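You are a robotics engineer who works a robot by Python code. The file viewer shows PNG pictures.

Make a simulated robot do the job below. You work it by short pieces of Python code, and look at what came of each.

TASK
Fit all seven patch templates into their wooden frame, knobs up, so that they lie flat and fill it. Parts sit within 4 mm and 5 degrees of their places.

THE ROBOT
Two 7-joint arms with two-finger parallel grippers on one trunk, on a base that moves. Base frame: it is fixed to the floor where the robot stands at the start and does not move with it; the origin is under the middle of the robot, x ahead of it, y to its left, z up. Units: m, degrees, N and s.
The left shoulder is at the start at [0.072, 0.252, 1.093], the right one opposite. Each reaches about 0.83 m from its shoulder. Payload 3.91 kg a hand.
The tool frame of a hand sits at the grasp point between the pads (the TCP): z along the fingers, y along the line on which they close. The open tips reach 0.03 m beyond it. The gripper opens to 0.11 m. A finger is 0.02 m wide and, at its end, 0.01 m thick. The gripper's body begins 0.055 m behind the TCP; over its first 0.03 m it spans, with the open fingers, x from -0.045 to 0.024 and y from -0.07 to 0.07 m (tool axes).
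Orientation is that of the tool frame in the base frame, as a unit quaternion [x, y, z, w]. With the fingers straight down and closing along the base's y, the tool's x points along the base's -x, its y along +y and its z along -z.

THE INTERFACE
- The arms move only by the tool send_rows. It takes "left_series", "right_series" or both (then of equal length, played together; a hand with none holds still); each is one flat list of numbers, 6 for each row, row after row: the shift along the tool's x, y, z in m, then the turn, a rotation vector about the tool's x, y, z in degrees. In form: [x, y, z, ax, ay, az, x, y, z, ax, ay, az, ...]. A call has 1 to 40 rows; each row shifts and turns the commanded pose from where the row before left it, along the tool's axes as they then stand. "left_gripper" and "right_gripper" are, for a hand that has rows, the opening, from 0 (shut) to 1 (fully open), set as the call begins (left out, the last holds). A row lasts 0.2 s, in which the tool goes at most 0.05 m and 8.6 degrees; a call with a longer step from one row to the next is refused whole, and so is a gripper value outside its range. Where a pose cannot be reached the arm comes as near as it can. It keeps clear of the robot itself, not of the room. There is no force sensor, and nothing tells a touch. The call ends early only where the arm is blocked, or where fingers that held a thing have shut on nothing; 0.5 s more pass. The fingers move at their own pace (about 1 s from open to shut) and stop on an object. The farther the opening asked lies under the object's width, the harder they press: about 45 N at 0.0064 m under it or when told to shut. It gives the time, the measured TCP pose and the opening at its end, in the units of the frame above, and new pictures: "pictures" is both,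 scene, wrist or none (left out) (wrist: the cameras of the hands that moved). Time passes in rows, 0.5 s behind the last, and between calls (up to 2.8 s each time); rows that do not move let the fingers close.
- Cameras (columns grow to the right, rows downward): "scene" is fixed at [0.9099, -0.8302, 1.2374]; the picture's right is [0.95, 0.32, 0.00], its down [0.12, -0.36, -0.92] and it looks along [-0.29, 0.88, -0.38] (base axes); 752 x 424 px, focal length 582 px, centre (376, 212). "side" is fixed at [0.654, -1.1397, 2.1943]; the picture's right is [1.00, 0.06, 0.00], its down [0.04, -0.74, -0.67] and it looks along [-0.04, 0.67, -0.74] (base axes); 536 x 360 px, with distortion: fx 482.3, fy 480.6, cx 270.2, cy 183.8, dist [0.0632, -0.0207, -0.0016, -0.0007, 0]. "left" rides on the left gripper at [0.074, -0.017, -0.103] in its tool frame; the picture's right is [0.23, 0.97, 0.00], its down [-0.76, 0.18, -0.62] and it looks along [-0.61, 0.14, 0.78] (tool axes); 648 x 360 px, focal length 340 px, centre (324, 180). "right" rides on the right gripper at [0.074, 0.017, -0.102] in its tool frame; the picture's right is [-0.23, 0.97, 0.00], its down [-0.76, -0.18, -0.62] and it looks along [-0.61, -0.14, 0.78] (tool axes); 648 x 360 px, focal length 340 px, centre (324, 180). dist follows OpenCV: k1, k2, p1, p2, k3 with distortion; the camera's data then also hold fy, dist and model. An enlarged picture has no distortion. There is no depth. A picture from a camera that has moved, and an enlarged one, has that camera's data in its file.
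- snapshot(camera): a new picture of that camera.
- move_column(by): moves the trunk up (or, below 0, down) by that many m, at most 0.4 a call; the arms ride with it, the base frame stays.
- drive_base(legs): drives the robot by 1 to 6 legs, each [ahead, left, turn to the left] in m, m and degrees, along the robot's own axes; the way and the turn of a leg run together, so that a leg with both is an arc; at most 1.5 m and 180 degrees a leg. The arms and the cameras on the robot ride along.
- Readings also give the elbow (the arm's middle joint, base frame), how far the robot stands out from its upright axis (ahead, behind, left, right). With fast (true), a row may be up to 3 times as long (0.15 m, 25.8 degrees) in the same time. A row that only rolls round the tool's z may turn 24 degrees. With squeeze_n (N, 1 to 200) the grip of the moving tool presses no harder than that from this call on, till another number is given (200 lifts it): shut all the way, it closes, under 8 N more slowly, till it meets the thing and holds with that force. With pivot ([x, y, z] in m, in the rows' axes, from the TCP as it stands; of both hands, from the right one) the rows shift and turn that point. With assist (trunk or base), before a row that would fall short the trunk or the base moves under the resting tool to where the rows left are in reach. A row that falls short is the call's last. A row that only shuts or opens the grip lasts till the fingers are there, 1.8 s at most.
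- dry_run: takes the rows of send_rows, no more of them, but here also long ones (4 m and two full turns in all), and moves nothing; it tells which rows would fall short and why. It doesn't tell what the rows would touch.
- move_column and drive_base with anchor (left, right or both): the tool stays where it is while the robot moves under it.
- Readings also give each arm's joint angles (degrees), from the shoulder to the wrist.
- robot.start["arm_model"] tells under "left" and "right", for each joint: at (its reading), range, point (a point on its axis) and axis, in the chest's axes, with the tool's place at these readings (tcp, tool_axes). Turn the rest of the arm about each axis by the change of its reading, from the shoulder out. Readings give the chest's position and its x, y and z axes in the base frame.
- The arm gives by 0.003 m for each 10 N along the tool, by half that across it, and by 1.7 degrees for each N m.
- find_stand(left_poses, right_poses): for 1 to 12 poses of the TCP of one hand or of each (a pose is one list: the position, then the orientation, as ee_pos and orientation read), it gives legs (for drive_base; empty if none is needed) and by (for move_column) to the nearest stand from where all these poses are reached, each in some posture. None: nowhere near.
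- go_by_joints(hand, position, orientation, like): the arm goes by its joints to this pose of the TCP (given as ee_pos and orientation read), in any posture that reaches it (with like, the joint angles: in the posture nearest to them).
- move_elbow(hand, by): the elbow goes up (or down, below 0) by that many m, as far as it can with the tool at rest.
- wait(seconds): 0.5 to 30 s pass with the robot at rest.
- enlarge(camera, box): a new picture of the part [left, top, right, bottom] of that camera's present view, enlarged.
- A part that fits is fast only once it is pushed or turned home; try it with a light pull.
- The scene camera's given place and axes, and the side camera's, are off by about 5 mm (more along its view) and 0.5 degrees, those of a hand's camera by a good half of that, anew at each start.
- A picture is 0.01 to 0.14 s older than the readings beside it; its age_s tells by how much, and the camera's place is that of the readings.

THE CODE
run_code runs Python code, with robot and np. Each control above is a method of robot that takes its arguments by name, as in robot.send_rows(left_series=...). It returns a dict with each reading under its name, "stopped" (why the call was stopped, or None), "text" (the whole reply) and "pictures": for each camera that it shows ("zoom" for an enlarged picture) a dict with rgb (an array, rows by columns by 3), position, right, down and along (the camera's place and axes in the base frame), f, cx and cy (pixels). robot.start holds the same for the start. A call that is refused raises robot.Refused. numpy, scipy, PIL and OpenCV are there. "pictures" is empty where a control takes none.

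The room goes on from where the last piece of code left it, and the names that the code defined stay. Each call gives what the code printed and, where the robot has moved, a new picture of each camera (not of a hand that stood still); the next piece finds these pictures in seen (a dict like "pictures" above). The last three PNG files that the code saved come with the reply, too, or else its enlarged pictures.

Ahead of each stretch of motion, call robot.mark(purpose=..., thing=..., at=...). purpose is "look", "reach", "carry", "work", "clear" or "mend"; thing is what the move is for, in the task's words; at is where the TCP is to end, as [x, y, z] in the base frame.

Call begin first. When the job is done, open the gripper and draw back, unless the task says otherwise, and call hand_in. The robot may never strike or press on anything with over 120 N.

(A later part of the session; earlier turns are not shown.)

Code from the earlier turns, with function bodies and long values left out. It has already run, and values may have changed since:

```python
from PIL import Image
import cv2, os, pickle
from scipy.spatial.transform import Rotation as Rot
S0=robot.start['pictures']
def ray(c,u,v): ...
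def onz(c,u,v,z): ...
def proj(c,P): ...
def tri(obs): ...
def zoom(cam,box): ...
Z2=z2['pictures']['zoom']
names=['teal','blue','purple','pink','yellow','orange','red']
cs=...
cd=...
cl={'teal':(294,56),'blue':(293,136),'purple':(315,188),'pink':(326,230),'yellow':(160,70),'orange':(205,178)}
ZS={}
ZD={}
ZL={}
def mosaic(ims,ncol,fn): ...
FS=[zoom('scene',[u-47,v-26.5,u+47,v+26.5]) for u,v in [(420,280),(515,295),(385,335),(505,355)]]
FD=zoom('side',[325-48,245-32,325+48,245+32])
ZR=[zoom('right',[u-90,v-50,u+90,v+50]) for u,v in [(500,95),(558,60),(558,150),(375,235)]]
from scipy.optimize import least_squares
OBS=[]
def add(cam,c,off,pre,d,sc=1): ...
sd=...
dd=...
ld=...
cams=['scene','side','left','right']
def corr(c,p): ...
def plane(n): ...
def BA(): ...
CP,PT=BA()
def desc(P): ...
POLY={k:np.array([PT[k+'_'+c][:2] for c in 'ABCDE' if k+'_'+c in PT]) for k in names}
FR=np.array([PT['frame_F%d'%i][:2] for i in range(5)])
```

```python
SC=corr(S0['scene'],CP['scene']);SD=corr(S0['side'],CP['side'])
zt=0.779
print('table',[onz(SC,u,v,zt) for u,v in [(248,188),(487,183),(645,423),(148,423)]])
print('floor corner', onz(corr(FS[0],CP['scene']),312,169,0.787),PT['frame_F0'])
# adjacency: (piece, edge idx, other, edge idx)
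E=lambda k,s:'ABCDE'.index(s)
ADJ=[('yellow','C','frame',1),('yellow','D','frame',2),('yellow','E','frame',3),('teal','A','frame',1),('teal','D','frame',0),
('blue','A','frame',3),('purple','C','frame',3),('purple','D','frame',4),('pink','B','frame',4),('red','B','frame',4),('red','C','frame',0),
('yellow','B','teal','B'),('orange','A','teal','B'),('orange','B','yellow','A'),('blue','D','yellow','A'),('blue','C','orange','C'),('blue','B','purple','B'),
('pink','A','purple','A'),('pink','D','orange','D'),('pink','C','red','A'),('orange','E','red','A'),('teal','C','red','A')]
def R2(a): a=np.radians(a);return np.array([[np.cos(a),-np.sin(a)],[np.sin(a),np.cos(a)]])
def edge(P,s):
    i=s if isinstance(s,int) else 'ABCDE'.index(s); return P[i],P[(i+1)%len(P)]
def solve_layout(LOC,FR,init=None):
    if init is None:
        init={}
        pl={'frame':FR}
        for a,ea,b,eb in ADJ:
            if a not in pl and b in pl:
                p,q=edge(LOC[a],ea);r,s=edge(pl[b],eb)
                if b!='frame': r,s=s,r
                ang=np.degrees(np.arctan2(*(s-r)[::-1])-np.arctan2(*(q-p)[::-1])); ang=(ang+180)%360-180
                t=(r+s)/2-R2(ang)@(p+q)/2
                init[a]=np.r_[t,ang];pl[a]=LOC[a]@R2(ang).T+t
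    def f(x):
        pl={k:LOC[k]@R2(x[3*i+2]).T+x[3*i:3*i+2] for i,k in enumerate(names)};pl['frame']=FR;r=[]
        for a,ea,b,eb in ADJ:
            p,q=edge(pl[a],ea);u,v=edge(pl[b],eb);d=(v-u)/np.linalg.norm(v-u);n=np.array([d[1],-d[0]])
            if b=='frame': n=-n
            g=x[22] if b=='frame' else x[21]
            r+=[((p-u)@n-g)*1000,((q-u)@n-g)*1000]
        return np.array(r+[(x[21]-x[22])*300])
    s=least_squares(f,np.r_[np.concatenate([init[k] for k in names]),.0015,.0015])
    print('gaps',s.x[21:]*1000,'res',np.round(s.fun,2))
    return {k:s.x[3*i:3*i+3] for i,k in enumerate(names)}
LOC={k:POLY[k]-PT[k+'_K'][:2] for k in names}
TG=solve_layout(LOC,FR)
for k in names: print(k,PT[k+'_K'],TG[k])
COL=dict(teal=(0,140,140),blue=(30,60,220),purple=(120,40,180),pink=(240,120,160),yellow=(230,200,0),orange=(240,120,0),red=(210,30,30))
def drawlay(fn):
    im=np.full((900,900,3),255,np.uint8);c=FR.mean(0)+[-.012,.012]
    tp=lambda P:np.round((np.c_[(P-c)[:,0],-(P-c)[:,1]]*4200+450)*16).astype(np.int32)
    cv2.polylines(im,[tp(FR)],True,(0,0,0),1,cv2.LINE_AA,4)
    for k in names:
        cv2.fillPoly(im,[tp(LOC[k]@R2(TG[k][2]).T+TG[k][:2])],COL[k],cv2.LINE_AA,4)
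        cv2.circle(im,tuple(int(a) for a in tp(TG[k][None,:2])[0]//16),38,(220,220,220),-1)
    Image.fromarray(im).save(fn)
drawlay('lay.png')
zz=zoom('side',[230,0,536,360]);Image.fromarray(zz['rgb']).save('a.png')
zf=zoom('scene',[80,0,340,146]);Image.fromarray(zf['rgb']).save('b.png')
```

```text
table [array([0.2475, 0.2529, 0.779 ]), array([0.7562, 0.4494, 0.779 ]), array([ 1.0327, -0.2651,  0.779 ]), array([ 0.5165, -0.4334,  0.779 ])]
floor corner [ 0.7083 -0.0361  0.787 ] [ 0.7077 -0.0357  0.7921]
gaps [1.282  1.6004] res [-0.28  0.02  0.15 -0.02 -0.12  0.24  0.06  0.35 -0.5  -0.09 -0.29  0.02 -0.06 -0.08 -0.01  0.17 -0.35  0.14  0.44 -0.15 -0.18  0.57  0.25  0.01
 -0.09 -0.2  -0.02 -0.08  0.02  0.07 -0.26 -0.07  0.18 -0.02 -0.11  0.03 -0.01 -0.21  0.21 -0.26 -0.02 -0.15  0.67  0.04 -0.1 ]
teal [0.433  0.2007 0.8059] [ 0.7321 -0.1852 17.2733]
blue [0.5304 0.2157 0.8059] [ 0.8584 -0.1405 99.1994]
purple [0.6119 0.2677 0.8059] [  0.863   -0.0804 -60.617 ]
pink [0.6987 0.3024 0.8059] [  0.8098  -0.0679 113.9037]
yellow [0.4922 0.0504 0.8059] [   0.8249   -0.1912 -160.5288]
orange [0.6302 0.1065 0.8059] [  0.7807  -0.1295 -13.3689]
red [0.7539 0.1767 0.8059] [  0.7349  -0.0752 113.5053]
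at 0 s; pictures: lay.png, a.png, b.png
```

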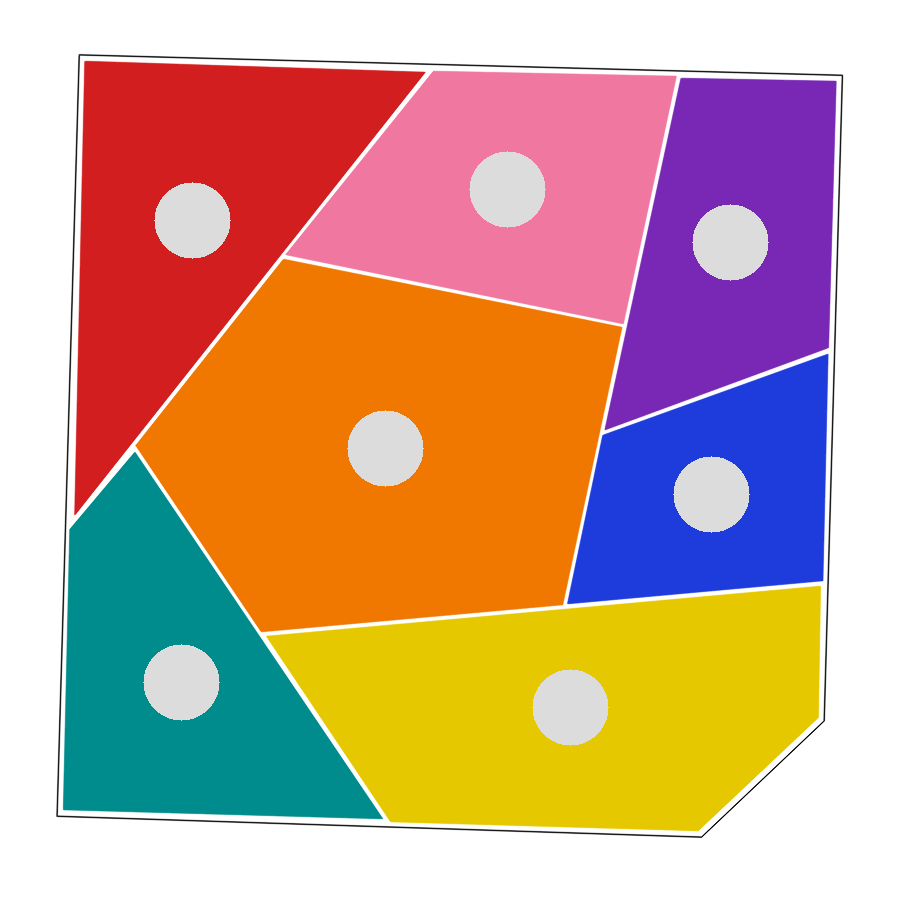

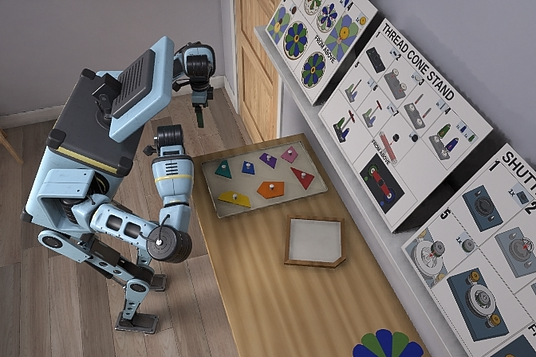

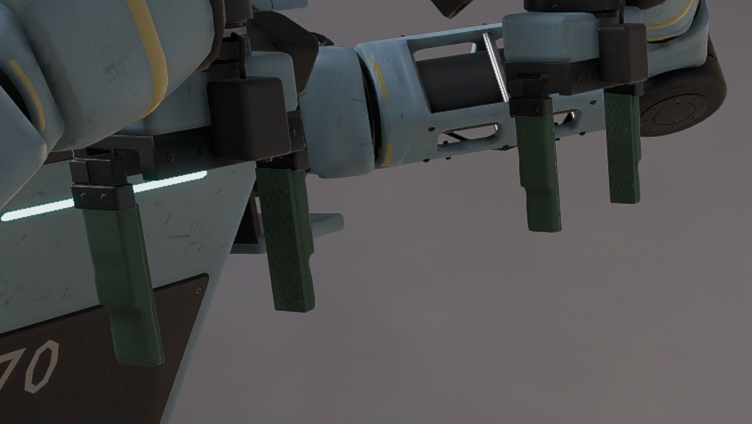

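```python
a=zoom('right',[0,0,420,300]);b=zoom('side',[20,140,300,345]);c=zoom('scene',[0,150,300,424])
mosaic([a['rgb'],b['rgb'],c['rgb'],zoom('side',[240,0,480,160])['rgb']],2,'a.png')
FT=[zoom('scene',[u-47,v-26.5,u+47,v+26.5]) for u,v in [(153,110),(282,62)]]
ims=[]
for f,h in zip(FT,['right','left']):
    im=cv2.convertScaleAbs(f['rgb'],alpha=2.0);cc=corr(f,CP['scene'])
    R=Rot.from_quat(robot.start[h+'_orientation']).as_matrix();p=np.array(robot.start[h+'_ee_pos'])
    for sx in(-1,1):
        for y in (-.065,-.055,.055,.065):
            u,v=proj(cc,p+R@[sx*.01,y,.03])[0];cv2.circle(im,(int(u),int(v)),2,(255,0,0),-1)
    ims.append(im)
mosaic(ims,2,'b.png')
def qyaw(yaw): return (Rot.from_euler('z',yaw,degrees=True)*Rot.from_quat([0,1,0,0])).as_quat()
for h in ['right','left']:
  for mid in (20,):
    poses=[]
    for k in ['pink','red','purple','blue','yellow','teal']:
        poses.append([*PT[k+'_K'][:2],0.82,*qyaw(mid-TG[k][2]/2)]);poses.append([*TG[k][:2],0.82,*qyaw(mid+TG[k][2]/2)])
    print(h,robot.find_stand(**{h+'_poses':[[float(x) for x in p] for p in poses]})['text'])
```

```text
right legs: [[0.15, -0.15, 0.0], [0.0, 0.0, 60.0]]
by: -0.1
left legs: [[0.225, -0.3, 0.0], [0.0, 0.0, -30.0]]
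by: 0.1
at 0 s; pictures: scene, side, a.png, b.png
```

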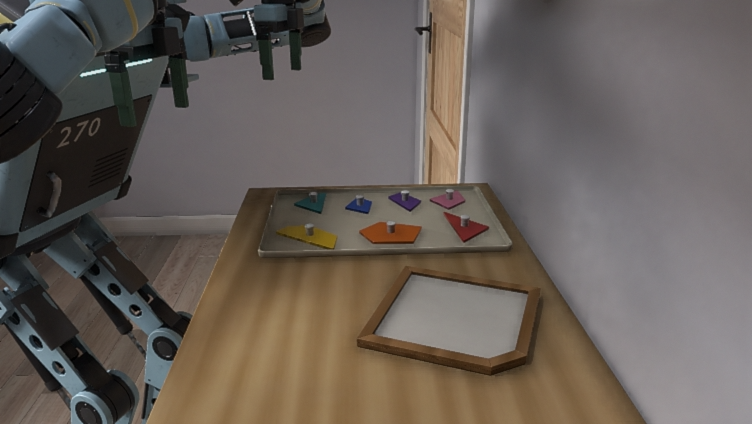

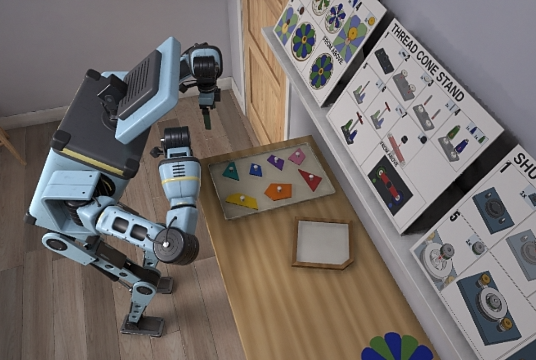

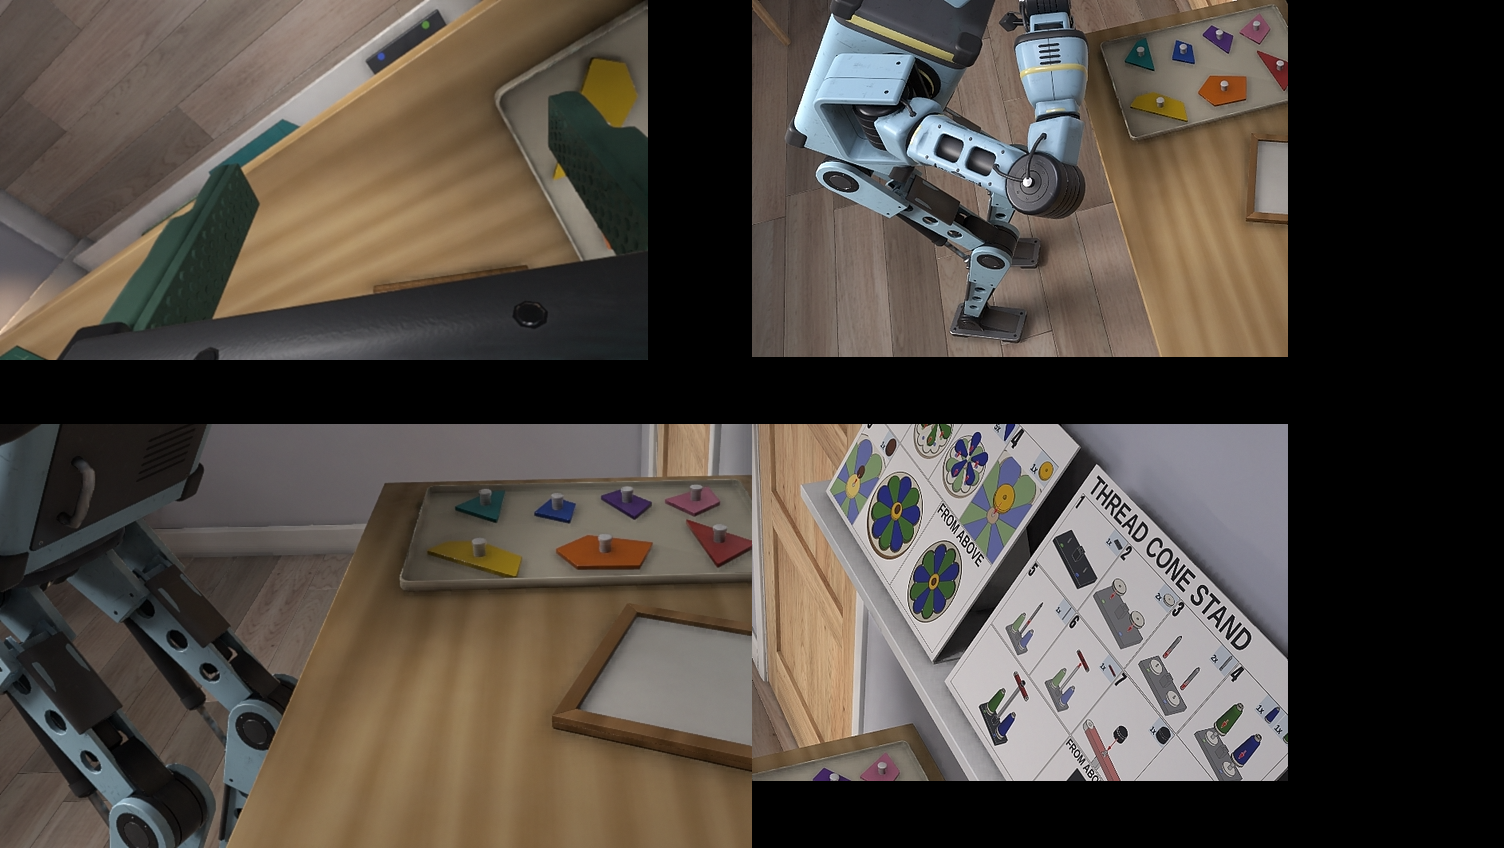

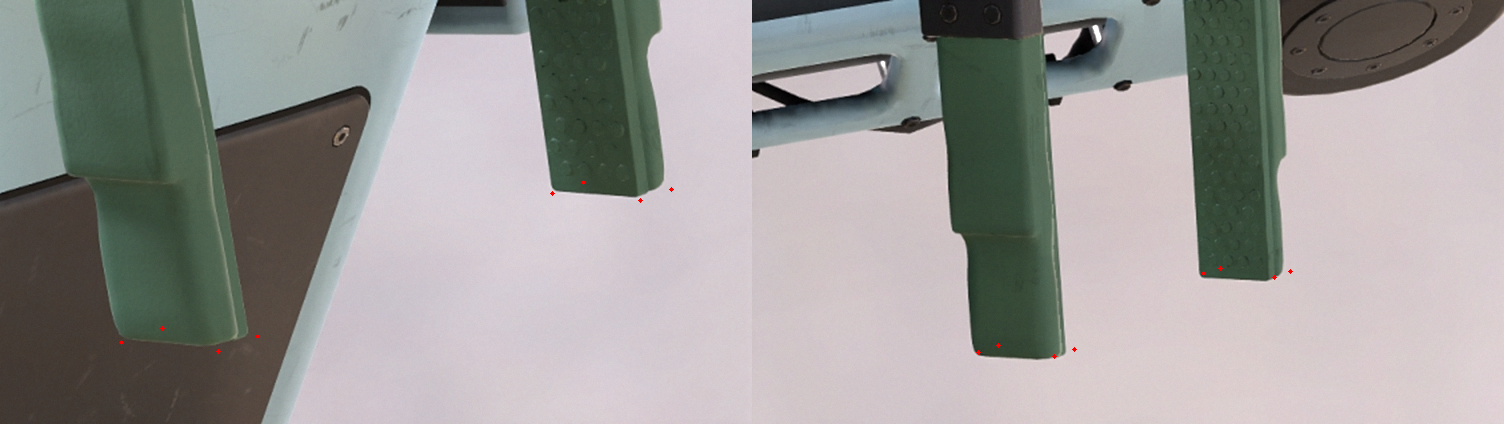

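```python
AM=robot.start['arm_model']['right']
def fk(q):
    T=np.eye(4);pts=[]
    for i in range(7):
        p=np.array(AM['point'][i]);a=np.array(AM['axis'][i]);a=a/np.linalg.norm(a)
        pts.append(T[:3,:3]@p+T[:3,3])
        R=Rot.from_rotvec(a*np.radians(q[i]-AM['at'][i])).as_matrix();M=np.eye(4);M[:3,:3]=R;M[:3,3]=p-R@p;T=T@M
    return T[:3,:3]@AM['tcp']+T[:3,3],T[:3,:3]@np.array(AM['tool_axes']).T,np.array(pts)
Rc0=np.array(robot.start['chest axes']).T;pc0=np.array(robot.start['chest position'])
def Ry(yaw): return Rot.from_quat(qyaw(yaw)).as_matrix()
rng=np.array(AM['range'])
def ik(p,yaw,base,q0):
    Rb=Rot.from_euler('z',base[2],degrees=True).as_matrix();Rc=Rb@Rc0;pc=Rb@pc0+[base[0],base[1],0]
    def f(q):
        a,R,pts=fk(q)
        return np.r_[(Rc@a+pc-p)*1000,Rot.from_matrix(Ry(yaw).T@Rc@R).as_rotvec()*200,((Rc@pts[3]+pc)[2]-1.07)*10]
    s=least_squares(f,np.clip(q0,rng[:,0]+.1,rng[:,1]-.1),bounds=(rng[:,0],rng[:,1]))
    return s.x,np.linalg.norm(s.fun[:6]),Rc@fk(s.x)[2][3]+pc
order=['teal','yellow','blue','purple','pink','red','orange']
GY=dict(teal=20,yellow=100,blue=-35,purple=50,pink=-36,red=-36,orange=30)
for base in [(0.10,0.05,35)]:
    q=np.array(AM['at'])
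    for k in order:
        for p,y in [(PT[k+'_K'][:2],GY[k]),(TG[k][:2],GY[k]+TG[k][2])]:
            q,e,el=ik(np.r_[p,.823],y,base,q);print(k,round(y),np.round(q),round(e,2),el)
for h in ['left','right']:
    r=robot.snapshot(camera=h);c=r['pictures'][h];print({a:b for a,b in c.items() if a!='rgb'});print(r['text'])
# knees, feet
print(tri([(SC,163,346),(SD,137,256)]),tri([(SC,90,410),(SD,140,286)]),onz(SD,163,333,0.02))
RC=corr(S0['right'],CP['right'])
for z in (0,.15,.3,.5): print(z,[onz(RC,u,v,z)@[.931,.365,0] for u,v in [(335,2),(80,200)]])
```

```text
teal 20 [ 117.   26. -102.  125. -100.   80.  -65.] 0.0 [ 0.6265 -0.0329  1.07  ]
teal 37 [ 161.   95. -142.  104.  -96.   80. -171.] 0.0 [ 0.5022 -0.383   1.07  ]
yellow 100 [ 116.   59. -104.  143. -106.   81. -160.] 0.0 [ 0.6181 -0.2255  1.07  ]
yellow -61 [102.  80. -82.  79. -91.  79. -86.] 0.0 [ 0.5564 -0.3325  1.07  ]
blue -35 [ 117.   32. -100.  112.  -97.   80.  -29.] 0.0 [ 0.6337 -0.0695  1.07  ]
blue 64 [ 150.   68. -147.   91.  -98.   59. -172.] 79.96 [ 0.5863 -0.2869  1.1399]
purple 50 [ 117.   26.  -99.   89.  -93.   80. -131.] 0.0 [ 0.6271 -0.0352  1.07  ]
purple -11 [ 114.   63.  -94.   67.  -89.   79. -130.] 0.0 [ 0.6096 -0.2473  1.07  ]
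pink -36 [ 117.   18. -100.   62.  -87.   79.  -65.] 0.0 [0.6117 0.0118 1.07  ]
pink 78 [ 150.   63. -147.  102. -100.   58. -172.] 74.03 [ 0.5972 -0.2627  1.1534]
red -36 [116.  38. -98.  76. -90.  79. -71.] 0.0 [ 0.6366 -0.1031  1.07  ]
red 78 [ 154.   70. -147.  113. -100.   65. -172.] 50.35 [ 0.5781 -0.2991  1.1426]
orange 30 [ 115.   54.  -98.  113.  -98.   80. -115.] 0.0 [ 0.6267 -0.1969  1.07  ]
orange 17 [ 102.   80.  -82.   93.  -94.   80. -149.] 0.0 [ 0.5558 -0.3331  1.07  ]
{'position': array([0.2958, 0.2081, 1.1736]), 'right': array([-0.2271,  0.9738, -0.0004]), 'down': array([0.7626, 0.1781, 0.6219]), 'along': array([ 0.6057,  0.141 , -0.7831]), 'f': 339.9, 'cx': 324.0, 'cy': 180.0, 'age_s': 0.052}
taken
{'position': array([ 0.2665, -0.1114,  1.17  ]), 'right': array([ 0.2288,  0.9735, -0.0005]), 'down': array([ 0.7608, -0.1785,  0.624 ]), 'along': array([ 0.6074, -0.1432, -0.7814]), 'f': 339.9, 'cx': 324.0, 'cy': 180.0, 'age_s': 0.046}
taken
(array([0.0288, 0.084 , 0.3846]), array([0.0456, 0.0456])) (array([ 0.0678, -0.1272,  0.4156]), array([0.0004, 0.0004])) [ 0.1056 -0.1449  0.02  ]
0 [np.float64(0.4118713582431047), np.float64(0.4286259996608766)]
0.15 [np.float64(0.38583863475343744), np.float64(0.4004428333626558)]
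0.3 [np.float64(0.3598059112637699), np.float64(0.3722596670644352)]
0.5 [np.float64(0.32509561327754666), np.float64(0.3346821120001408)]
at 0 s; pictures: none, as the robot has not moved
```

```python
robot.mark(purpose='reach',thing='teal patch template',at=[0.457,0.124,1.068])
r=robot.drive_base(legs=[[0.11,0.015,33]]);print(r['text'])
for h in ['left','right']:
    c=robot.snapshot(camera=h)['pictures'][h]
    R=Rot.from_quat(r[h+'_orientation']).as_matrix();print(h,R.T@(c['position']-r[h+'_ee_pos']),R.T@c['right'],R.T@c['along'])
    c=S0[h];R=Rot.from_quat(robot.start[h+'_orientation']).as_matrix();print(h,R.T@(c['position']-robot.start[h+'_ee_pos']),R.T@c['right'],R.T@c['along'])
```

```text
clock: 2.1
left_ee_pos: [0.2857, 0.4328, 1.072]
left_orientation: [-0.284, 0.959, -0.001, 0.0]
left_width: 0.1098
left_joint angles: [123.1, 50.1, -58.6, 126.4, 113.1, -115.2, 82.0]
left_elbow: [0.0861, 0.6201, 1.119]
right_ee_pos: [0.455, 0.1234, 1.0682]
right_orientation: [-0.284, 0.959, 0.0, 0.0]
right_width: 0.1102
right_joint angles: [121.8, 30.9, -57.5, 127.0, -67.3, 115.2, -78.4]
right_elbow: [0.6261, -0.0878, 1.1179]
trunk travel left (down, up): [-0.357, 0.157]
robot x, y, heading: [0.0985, 0.0457, 32.7]
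stands out: [0.438, 0.305, 0.566, 0.476]
chest position: [0.1432, 0.075, 1.1025]
chest axes: [[0.7244, 0.4706, -0.5038], [-0.5447, 0.8386, 0.0001], [0.4225, 0.2743, 0.8638]]
left [ 0.072  -0.0156 -0.1025] [ 0.2283  0.9736 -0.0002] [-0.6067  0.1425  0.782 ]
left [ 0.0748 -0.0165 -0.1003] [ 0.229   0.9733 -0.0015] [-0.6054  0.1438  0.7828]
right [ 0.0738  0.0178 -0.1026] [-0.2278  0.9737 -0.0004] [-0.608  -0.142   0.7811]
right [ 0.0761  0.0175 -0.102 ] [-0.2288  0.9735  0.0005] [-0.6074 -0.1432  0.7814]
at 2 s; pictures: scene, right, left, side
```

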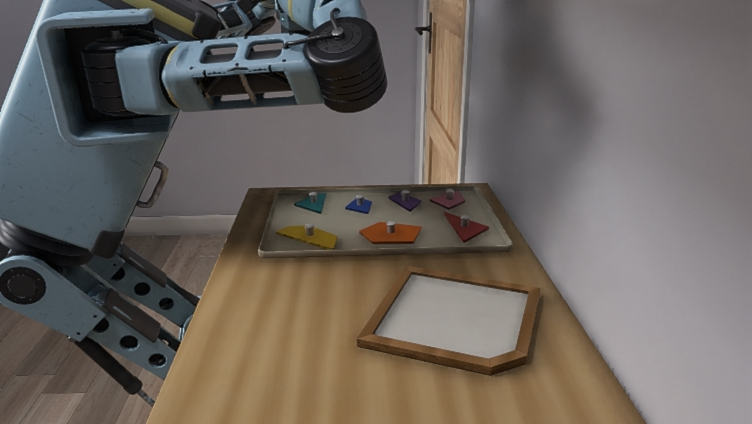

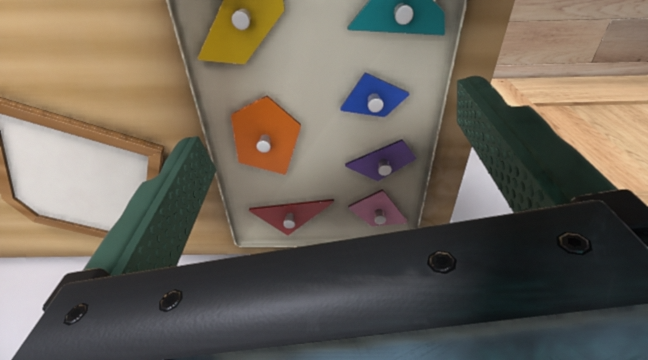

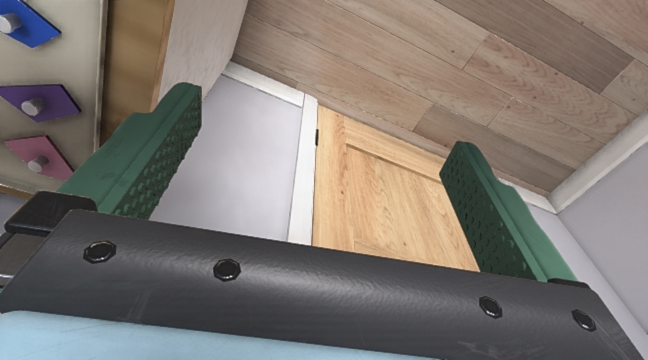

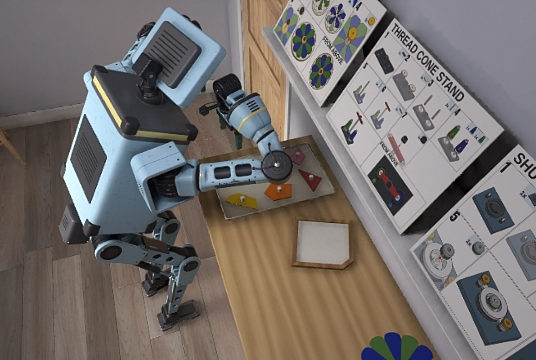

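```python
from scipy.ndimage import map_coordinates, gaussian_filter1d
R1=r
SIZE={'scene':(752,424),'side':(536,360),'left':(648,360),'right':(648,360)}
def zoom_on(cam,c,P,marg=6,maxz=7):
    uv=proj(c,P);W,H=SIZE[cam]
    lo=np.maximum(uv.min(0)-marg,0);hi=np.minimum(uv.max(0)+marg,[W,H])
    if np.any(hi-lo<4): return None
    s=min(1,max((hi-lo)[0]/W,(hi-lo)[1]/H,1/maxz));m=(lo+hi)/2;hw=np.array([W,H])*s/2
    m=np.clip(m,hw,np.array([W,H])-hw)
    return zoom(cam,np.clip([*(m-hw),*(m+hw)],0,[W,H,W,H]))
def prism(P,z0,z1): return np.r_[np.c_[P,np.full(len(P),z0)],np.c_[P,np.full(len(P),z1)]]
c1=corr(seen['right'],CP['right']);V1={k:zoom_on('right',c1,prism(POLY[k],.783,.79)) for k in names}
V1['frame']=zoom_on('right',c1,prism(FR,.783,.793),marg=14)
c2=corr(seen['left'],CP['left']);V2={k:zoom_on('left',c2,prism(POLY[k],.783,.79)) for k in ['blue','purple','pink']}
mosaic([v['rgb'] for v in V1.values()],2,'a.png')
a=zoom('scene',[361,226,392,246]);b=zoom('right',[196,40,250,70]);c=zoom('right',[344,5,398,35]);d=zoom('scene',[376,219,407,237])
mosaic([x['rgb'] for x in (a,b,d,c)],2,'b.png')
```

```text
at 2 s; pictures: a.png, b.png
```

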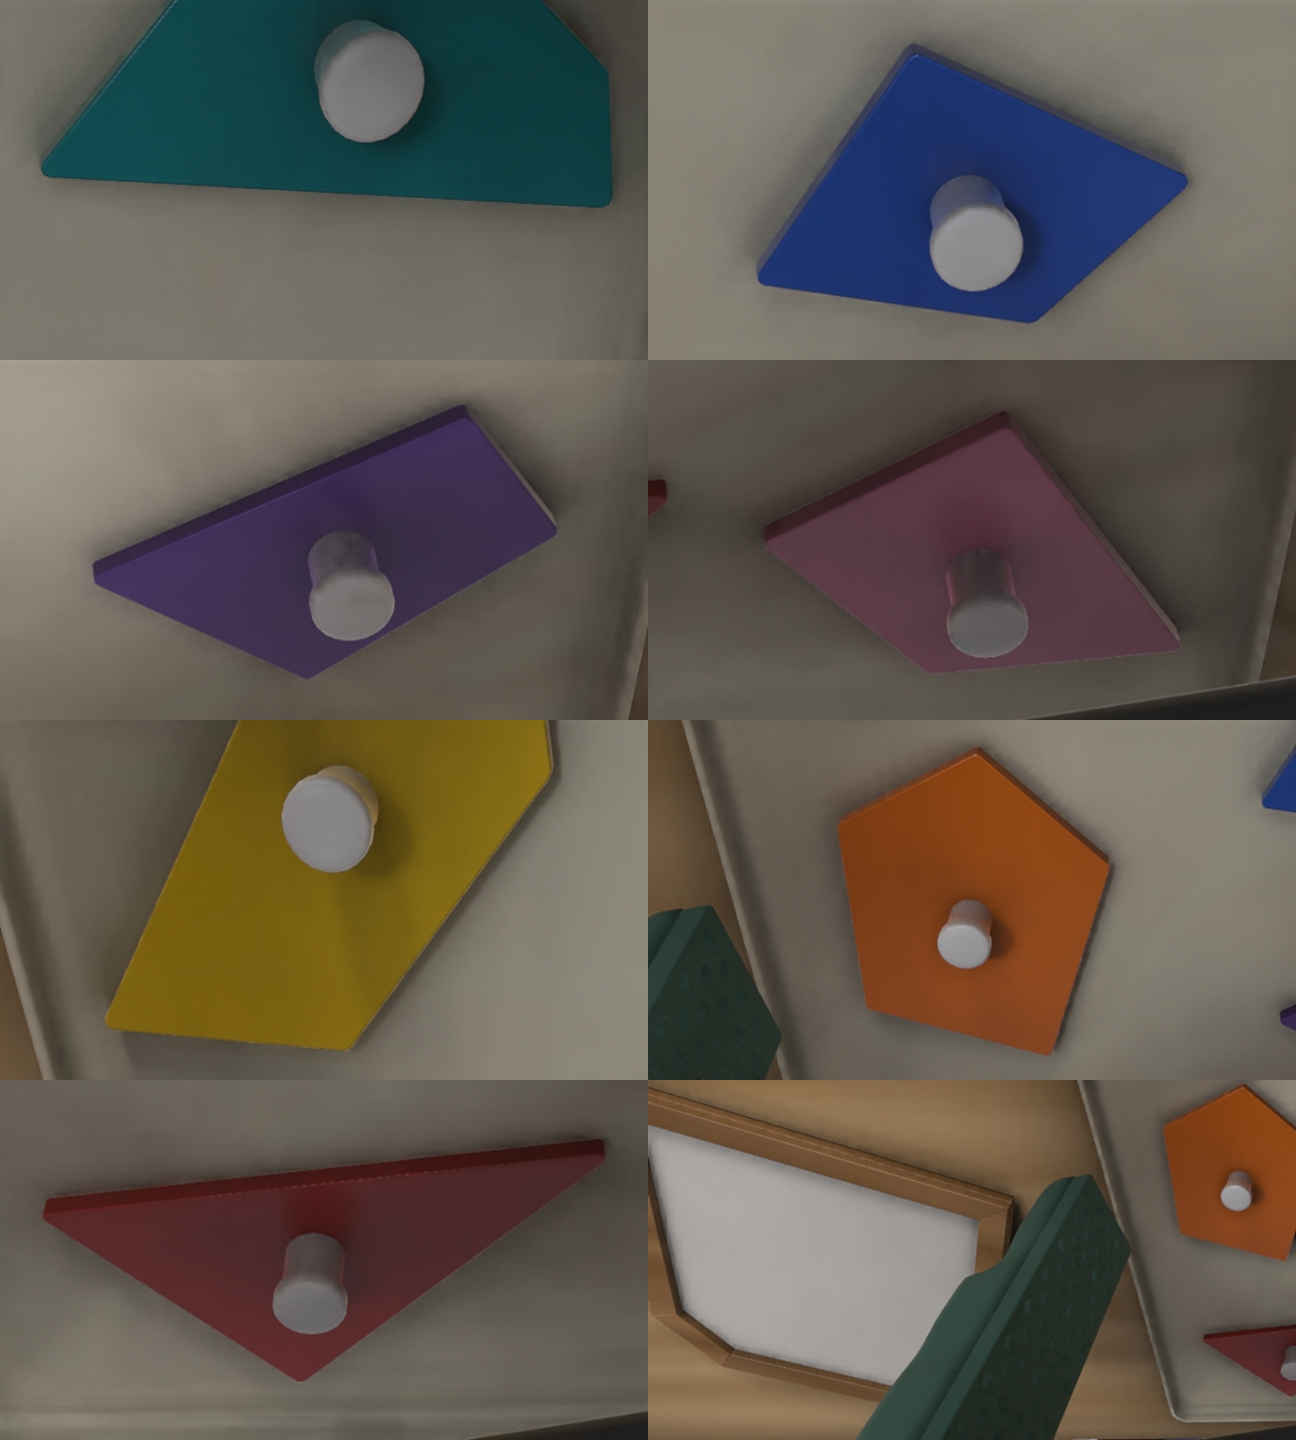

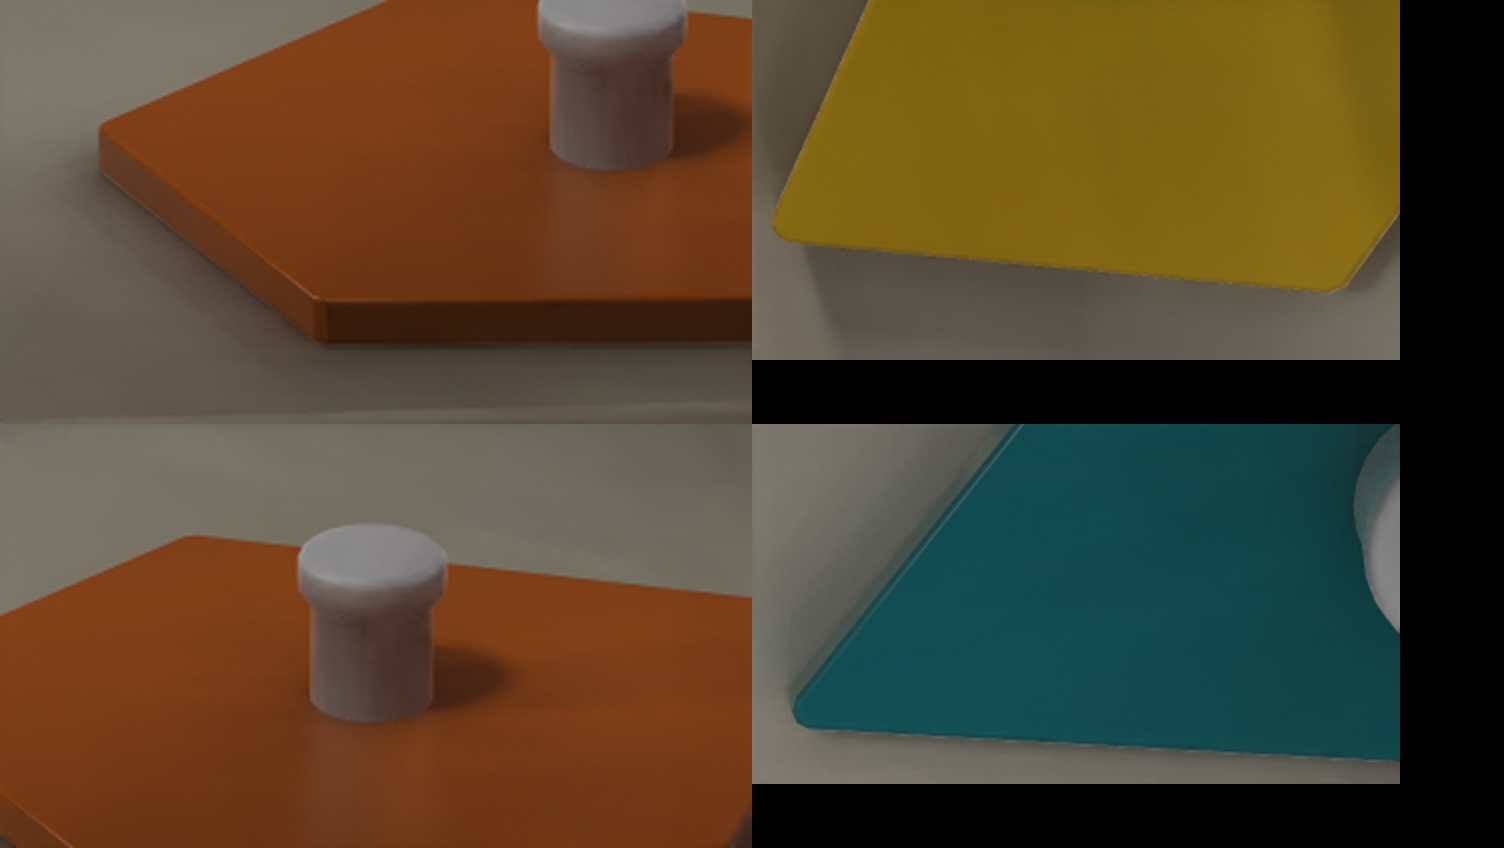

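```python
RGB=dict(teal=(18,75,75),blue=(28,50,118),purple=(66,40,98),pink=(130,68,86),yellow=(122,100,18),orange=(130,62,22),red=(108,38,40),frame=(110,72,44))
G=dict(th=0.005,bev=0.0005,zf=PT['frame_F0'][2],dep=0.005,zp=PT['red_A'][2],FR=FR.copy())
def Tm(p): # x,y,z,rotvec(2 tilts, world),yaw deg
    return Rot.from_rotvec([p[3],p[4],0]).as_matrix()@Rot.from_euler('z',p[5],degrees=True).as_matrix(),np.array(p[:3])
def line_pts(body,poly,pose,i,s,typ,C,G):
    """3D points (world) of the visible edge line; returns pts, direction"""
    if body=='frame': R,t=np.eye(3),np.array([0,0,G['zf']])
    else: R,t=Tm(pose)
    a=poly[i];b=poly[(i+1)%len(poly)];e=(b-a);e=e/np.linalg.norm(e,axis=1)[:,None];n=np.c_[e[:,1],-e[:,0]]
    if body=='frame': n=-n
    p=a+(b-a)*s[:,None];Cl=R.T@(C-t);d=((Cl[:2]-p)*n).sum(1);h=Cl[2];L=np.hypot(d,h);r=G['bev']
    off=np.where(typ==0,-r+r*h/L,np.where(typ==1,-r+r*h/L,-0.2*r))
    z=np.where(typ==0,-r-r*d/L,np.where(typ==1,-G['th']+r-r*d/L,-0.4*r))
    if body=='frame': off=np.where(typ==1,0,off);z=np.where(typ==1,-G['dep'],z)
    P=np.c_[p+n*off[:,None],z]
    return P@R.T+t,np.c_[e,np.zeros(len(e))]@R.T,d/np.linalg.norm(Cl-P,axis=1)
def seg_box(C,P,lo,hi):
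    d=P-C
    with np.errstate(all='ignore'):
        t1=(np.array(lo)-C)/d;t2=(np.array(hi)-C)/d
    tn=np.minimum(t1,t2).max(1);tf=np.maximum(t1,t2).min(1)
    return (tn<tf)&(tf>0)&(tn<1)
def inpoly(q,P,m):
    ok=np.ones(len(q),bool)
    for i in range(len(P)):
        e=P[(i+1)%len(P)]-P[i];e/=np.linalg.norm(e);ok&=((q-P[i])@[e[1],-e[0]])<m
    return ok
def occluded(C,P,body,poses,tool,m=0.001):
    o=np.zeros(len(P),bool)
    for k,ps in poses.items():
        R,t=Tm(ps);Cl=R.T@(C-t);Pl=(P-t)@R
        for z in np.linspace(0,.018,5):
            q=Pl+(Cl-Pl)*((z-Pl[:,2])/(Cl[2]-Pl[:,2]))[:,None];o|=(np.hypot(q[:,0],q[:,1])<.0105)&(Pl[:,2]<z+.001)
        if k!=body:
            for z in (0,-.0025,-.005):
                q=Pl+(Cl-Pl)*((z-Pl[:,2])/(Cl[2]-Pl[:,2]))[:,None];o|=inpoly(q[:,:2],LOC[k],m)&(Pl[:,2]<z-.001)
    if tool is not None:
        R,t,w=tool;Cl=R.T@(C-t);Pl=(P-t)@R
        for sg in(-1,1):
            y=sorted([sg*(w/2-.003),sg*(w/2+.016)]);o|=seg_box(Cl,Pl,[-.014,y[0],-.06],[.014,y[1],.033])
        o|=seg_box(Cl,Pl,[-.047,-.074,-.085],[.027,.074,-.052])
    return o
def measure(img,c,body,poses,tool,w=6,step=0.003,types=(0,1,2)):
    poly=G['FR'] if body=='frame' else LOC[body];I=[];S=[]
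    for i in range(len(poly)):
        L=np.linalg.norm(poly[(i+1)%len(poly)]-poly[i]);n=max(3,int((L-.008)/step));S+=list(np.linspace(.004,L-.004,n)/L);I+=[i]*n
    I=np.array(I);S=np.array(S);C=c['position'];pose=poses.get(body)
    _,_,cs_=line_pts(body,poly,pose,I,S,np.zeros(len(I)),C,G)
    typ=np.where(cs_<0,0,np.where(cs_>(0.36 if body!='frame' else 0.2),1,2))
    P,D,_=line_pts(body,poly,pose,I,S,typ,C,G)
    uv=proj(c,P);t=proj(c,P+D*.001)-uv;t/=np.linalg.norm(t,axis=1)[:,None];nn=np.c_[-t[:,1],t[:,0]]
    if body=='frame': nn=-nn
    H,W=img.shape[:2];mm=w+6
    ok=(uv[:,0]>mm)&(uv[:,0]<W-mm)&(uv[:,1]>mm)&(uv[:,1]<H-mm)&~occluded(C,P,body,poses,tool)&np.isin(typ,types)&((P-C)@c['along']>0)
    if body=='frame': ok&=typ!=2
    ref=np.array(RGB[body],float);ref=ref/ref.sum();ch=ref-1/3
    xs=np.arange(-w-4,w+4.01,.25);out=[];f=img.astype(float)
    for j in np.where(ok)[0]:
        q=uv[j]+xs[:,None,None]*nn[j]+np.arange(-3,4)[None,:,None]*t[j]-.5
        pr=np.stack([map_coordinates(f[...,a],[q[...,1],q[...,0]],order=1).mean(1) for a in range(3)],1)
        nc=pr/(pr.sum(1)[:,None]+1e-6)-1/3
        al=nc@ch/(ch@ch);pe=np.linalg.norm(nc-al[:,None]*ch,axis=1)/np.linalg.norm(ch)
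        sg=np.clip(np.minimum(al,1.2)-pe,0,1.2)
        if typ[j]==2: sg=sg*pr.sum(1)/pr[:8].sum(1).mean()
        g=-gaussian_filter1d(sg,4,order=1);g[np.abs(xs)>w]=0;k=g.argmax()
        if sg[max(k-12,0)]-sg[min(k+12,len(xs)-1)]<.25: continue
        if typ[j]!=2:
            gm=np.linalg.norm(gaussian_filter1d(pr,2.5,axis=0,order=1),axis=1);gm[np.abs(xs-xs[k])>1.5]=0;k=gm.argmax()
        out.append((I[j],S[j],typ[j],*(uv[j]+xs[k]*nn[j])))
    return np.array(out).reshape(-1,5)
def eres(M,c,body,poly,pose,G):
    P,D,_=line_pts(body,poly,pose,M[:,0].astype(int),M[:,1],M[:,2],c['position'],G)
    uv=proj(c,P);t=proj(c,P+D*.001)-uv;t/=np.linalg.norm(t,axis=1)[:,None];nn=np.c_[-t[:,1],t[:,0]]
    return ((M[:,3:5]-uv)*nn).sum(1)*((P-c['position'])@c['along'])/c['f']*1000*np.where(M[:,2]==2,.5,1)  # ~mm
def toolof(r,h='right'): return (Rot.from_quat(r[h+'_orientation']).as_matrix(),np.array(r[h+'_ee_pos']),r[h+'_width'])
P0={k:np.r_[PT[k+'_K'][:2],G['zp'],0,0,0] for k in names}
VW={'scene':dict(cam='scene',d=CP['scene'].copy(),tool=None,ims=[(k,ZS[k]) for k in names]+[('frame',f) for f in FS]+[('frame',Z2)]),
'side':dict(cam='side',d=CP['side'].copy(),tool=None,ims=[(k,ZD[k]) for k in names]+[('frame',FD)]),
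'l0':dict(cam='left',d=CP['left'].copy(),tool=toolof(robot.start,'left'),ims=list(ZL.items())),
'r0':dict(cam='right',d=CP['right'].copy(),tool=toolof(robot.start),ims=[('yellow',ZR[0]),('teal',ZR[1]),('blue',ZR[1]),('blue',ZR[2]),('purple',ZR[2])]),
'r1':dict(cam='right',d=CP['right'].copy(),tool=toolof(R1),ims=list(V1.items())),
'l1':dict(cam='left',d=CP['left'].copy(),tool=toolof(R1,'left'),ims=list(V2.items()))}
def fitview(v,poses,ws=(30,10,4)):
    for w in ws:
        Ms=[(b,z,measure(z['rgb'],corr(z,v['d']),b,poses,v['tool'],w)) for b,z in v['ims'] if z is not None];Ms=[m for m in Ms if len(m[2])]
        f=lambda d:np.concatenate([eres(M,corr(z,d),b,G['FR'] if b=='frame' else LOC[b],poses.get(b),G)/.3 for b,z,M in Ms]+[(d-CP[v['cam']])/.002])
        s=least_squares(f,v['d'],x_scale=.001,loss='soft_l1');v['d']=s.x
    print(v['cam'],len(s.fun),'rms mm',np.sqrt(np.mean(s.fun**2))*.3,v['d']*1000)
for n in ['l0','l1','r0','r1']: fitview(VW[n],P0)
def overlay(z,c,bodies,poses,tool,w=4):
    im=z['rgb'].copy()
    for b in bodies:
        for m in measure(z['rgb'],c,b,poses,tool,w): cv2.circle(im,(int((m[3]-.5)*16),int((m[4]-.5)*16)),20,[(0,255,0),(255,255,0),(0,255,255)][int(m[2])],-1,cv2.LINE_AA,4)
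    return im
v=VW['r1'];mosaic([overlay(z,corr(z,v['d']),[b],P0,v['tool']) for b,z in v['ims']],2,'a.png')
v=VW['scene'];mosaic([overlay(z,corr(z,v['d']),[b],P0,v['tool']) for b,z in v['ims'][3:11]],2,'b.png')
```

```text
left 370 rms mm 0.5693739571654307 [-1.3023 -4.6586 -1.7888  0.206  -3.0328 -0.5825]
left 144 rms mm 0.3477699494282583 [-6.3189 -4.2783 -2.7306 -3.6211  6.0681  5.9594]
right 107 rms mm 0.4579878525415682 [-1.6221  2.0123  2.7457  4.6714  6.3985 -3.0892]
right 564 rms mm 0.377432396725152 [ 1.2761 -2.4965  1.1093 -0.9347 -1.7117  0.1073]
at 2 s; pictures: a.png, b.png
```

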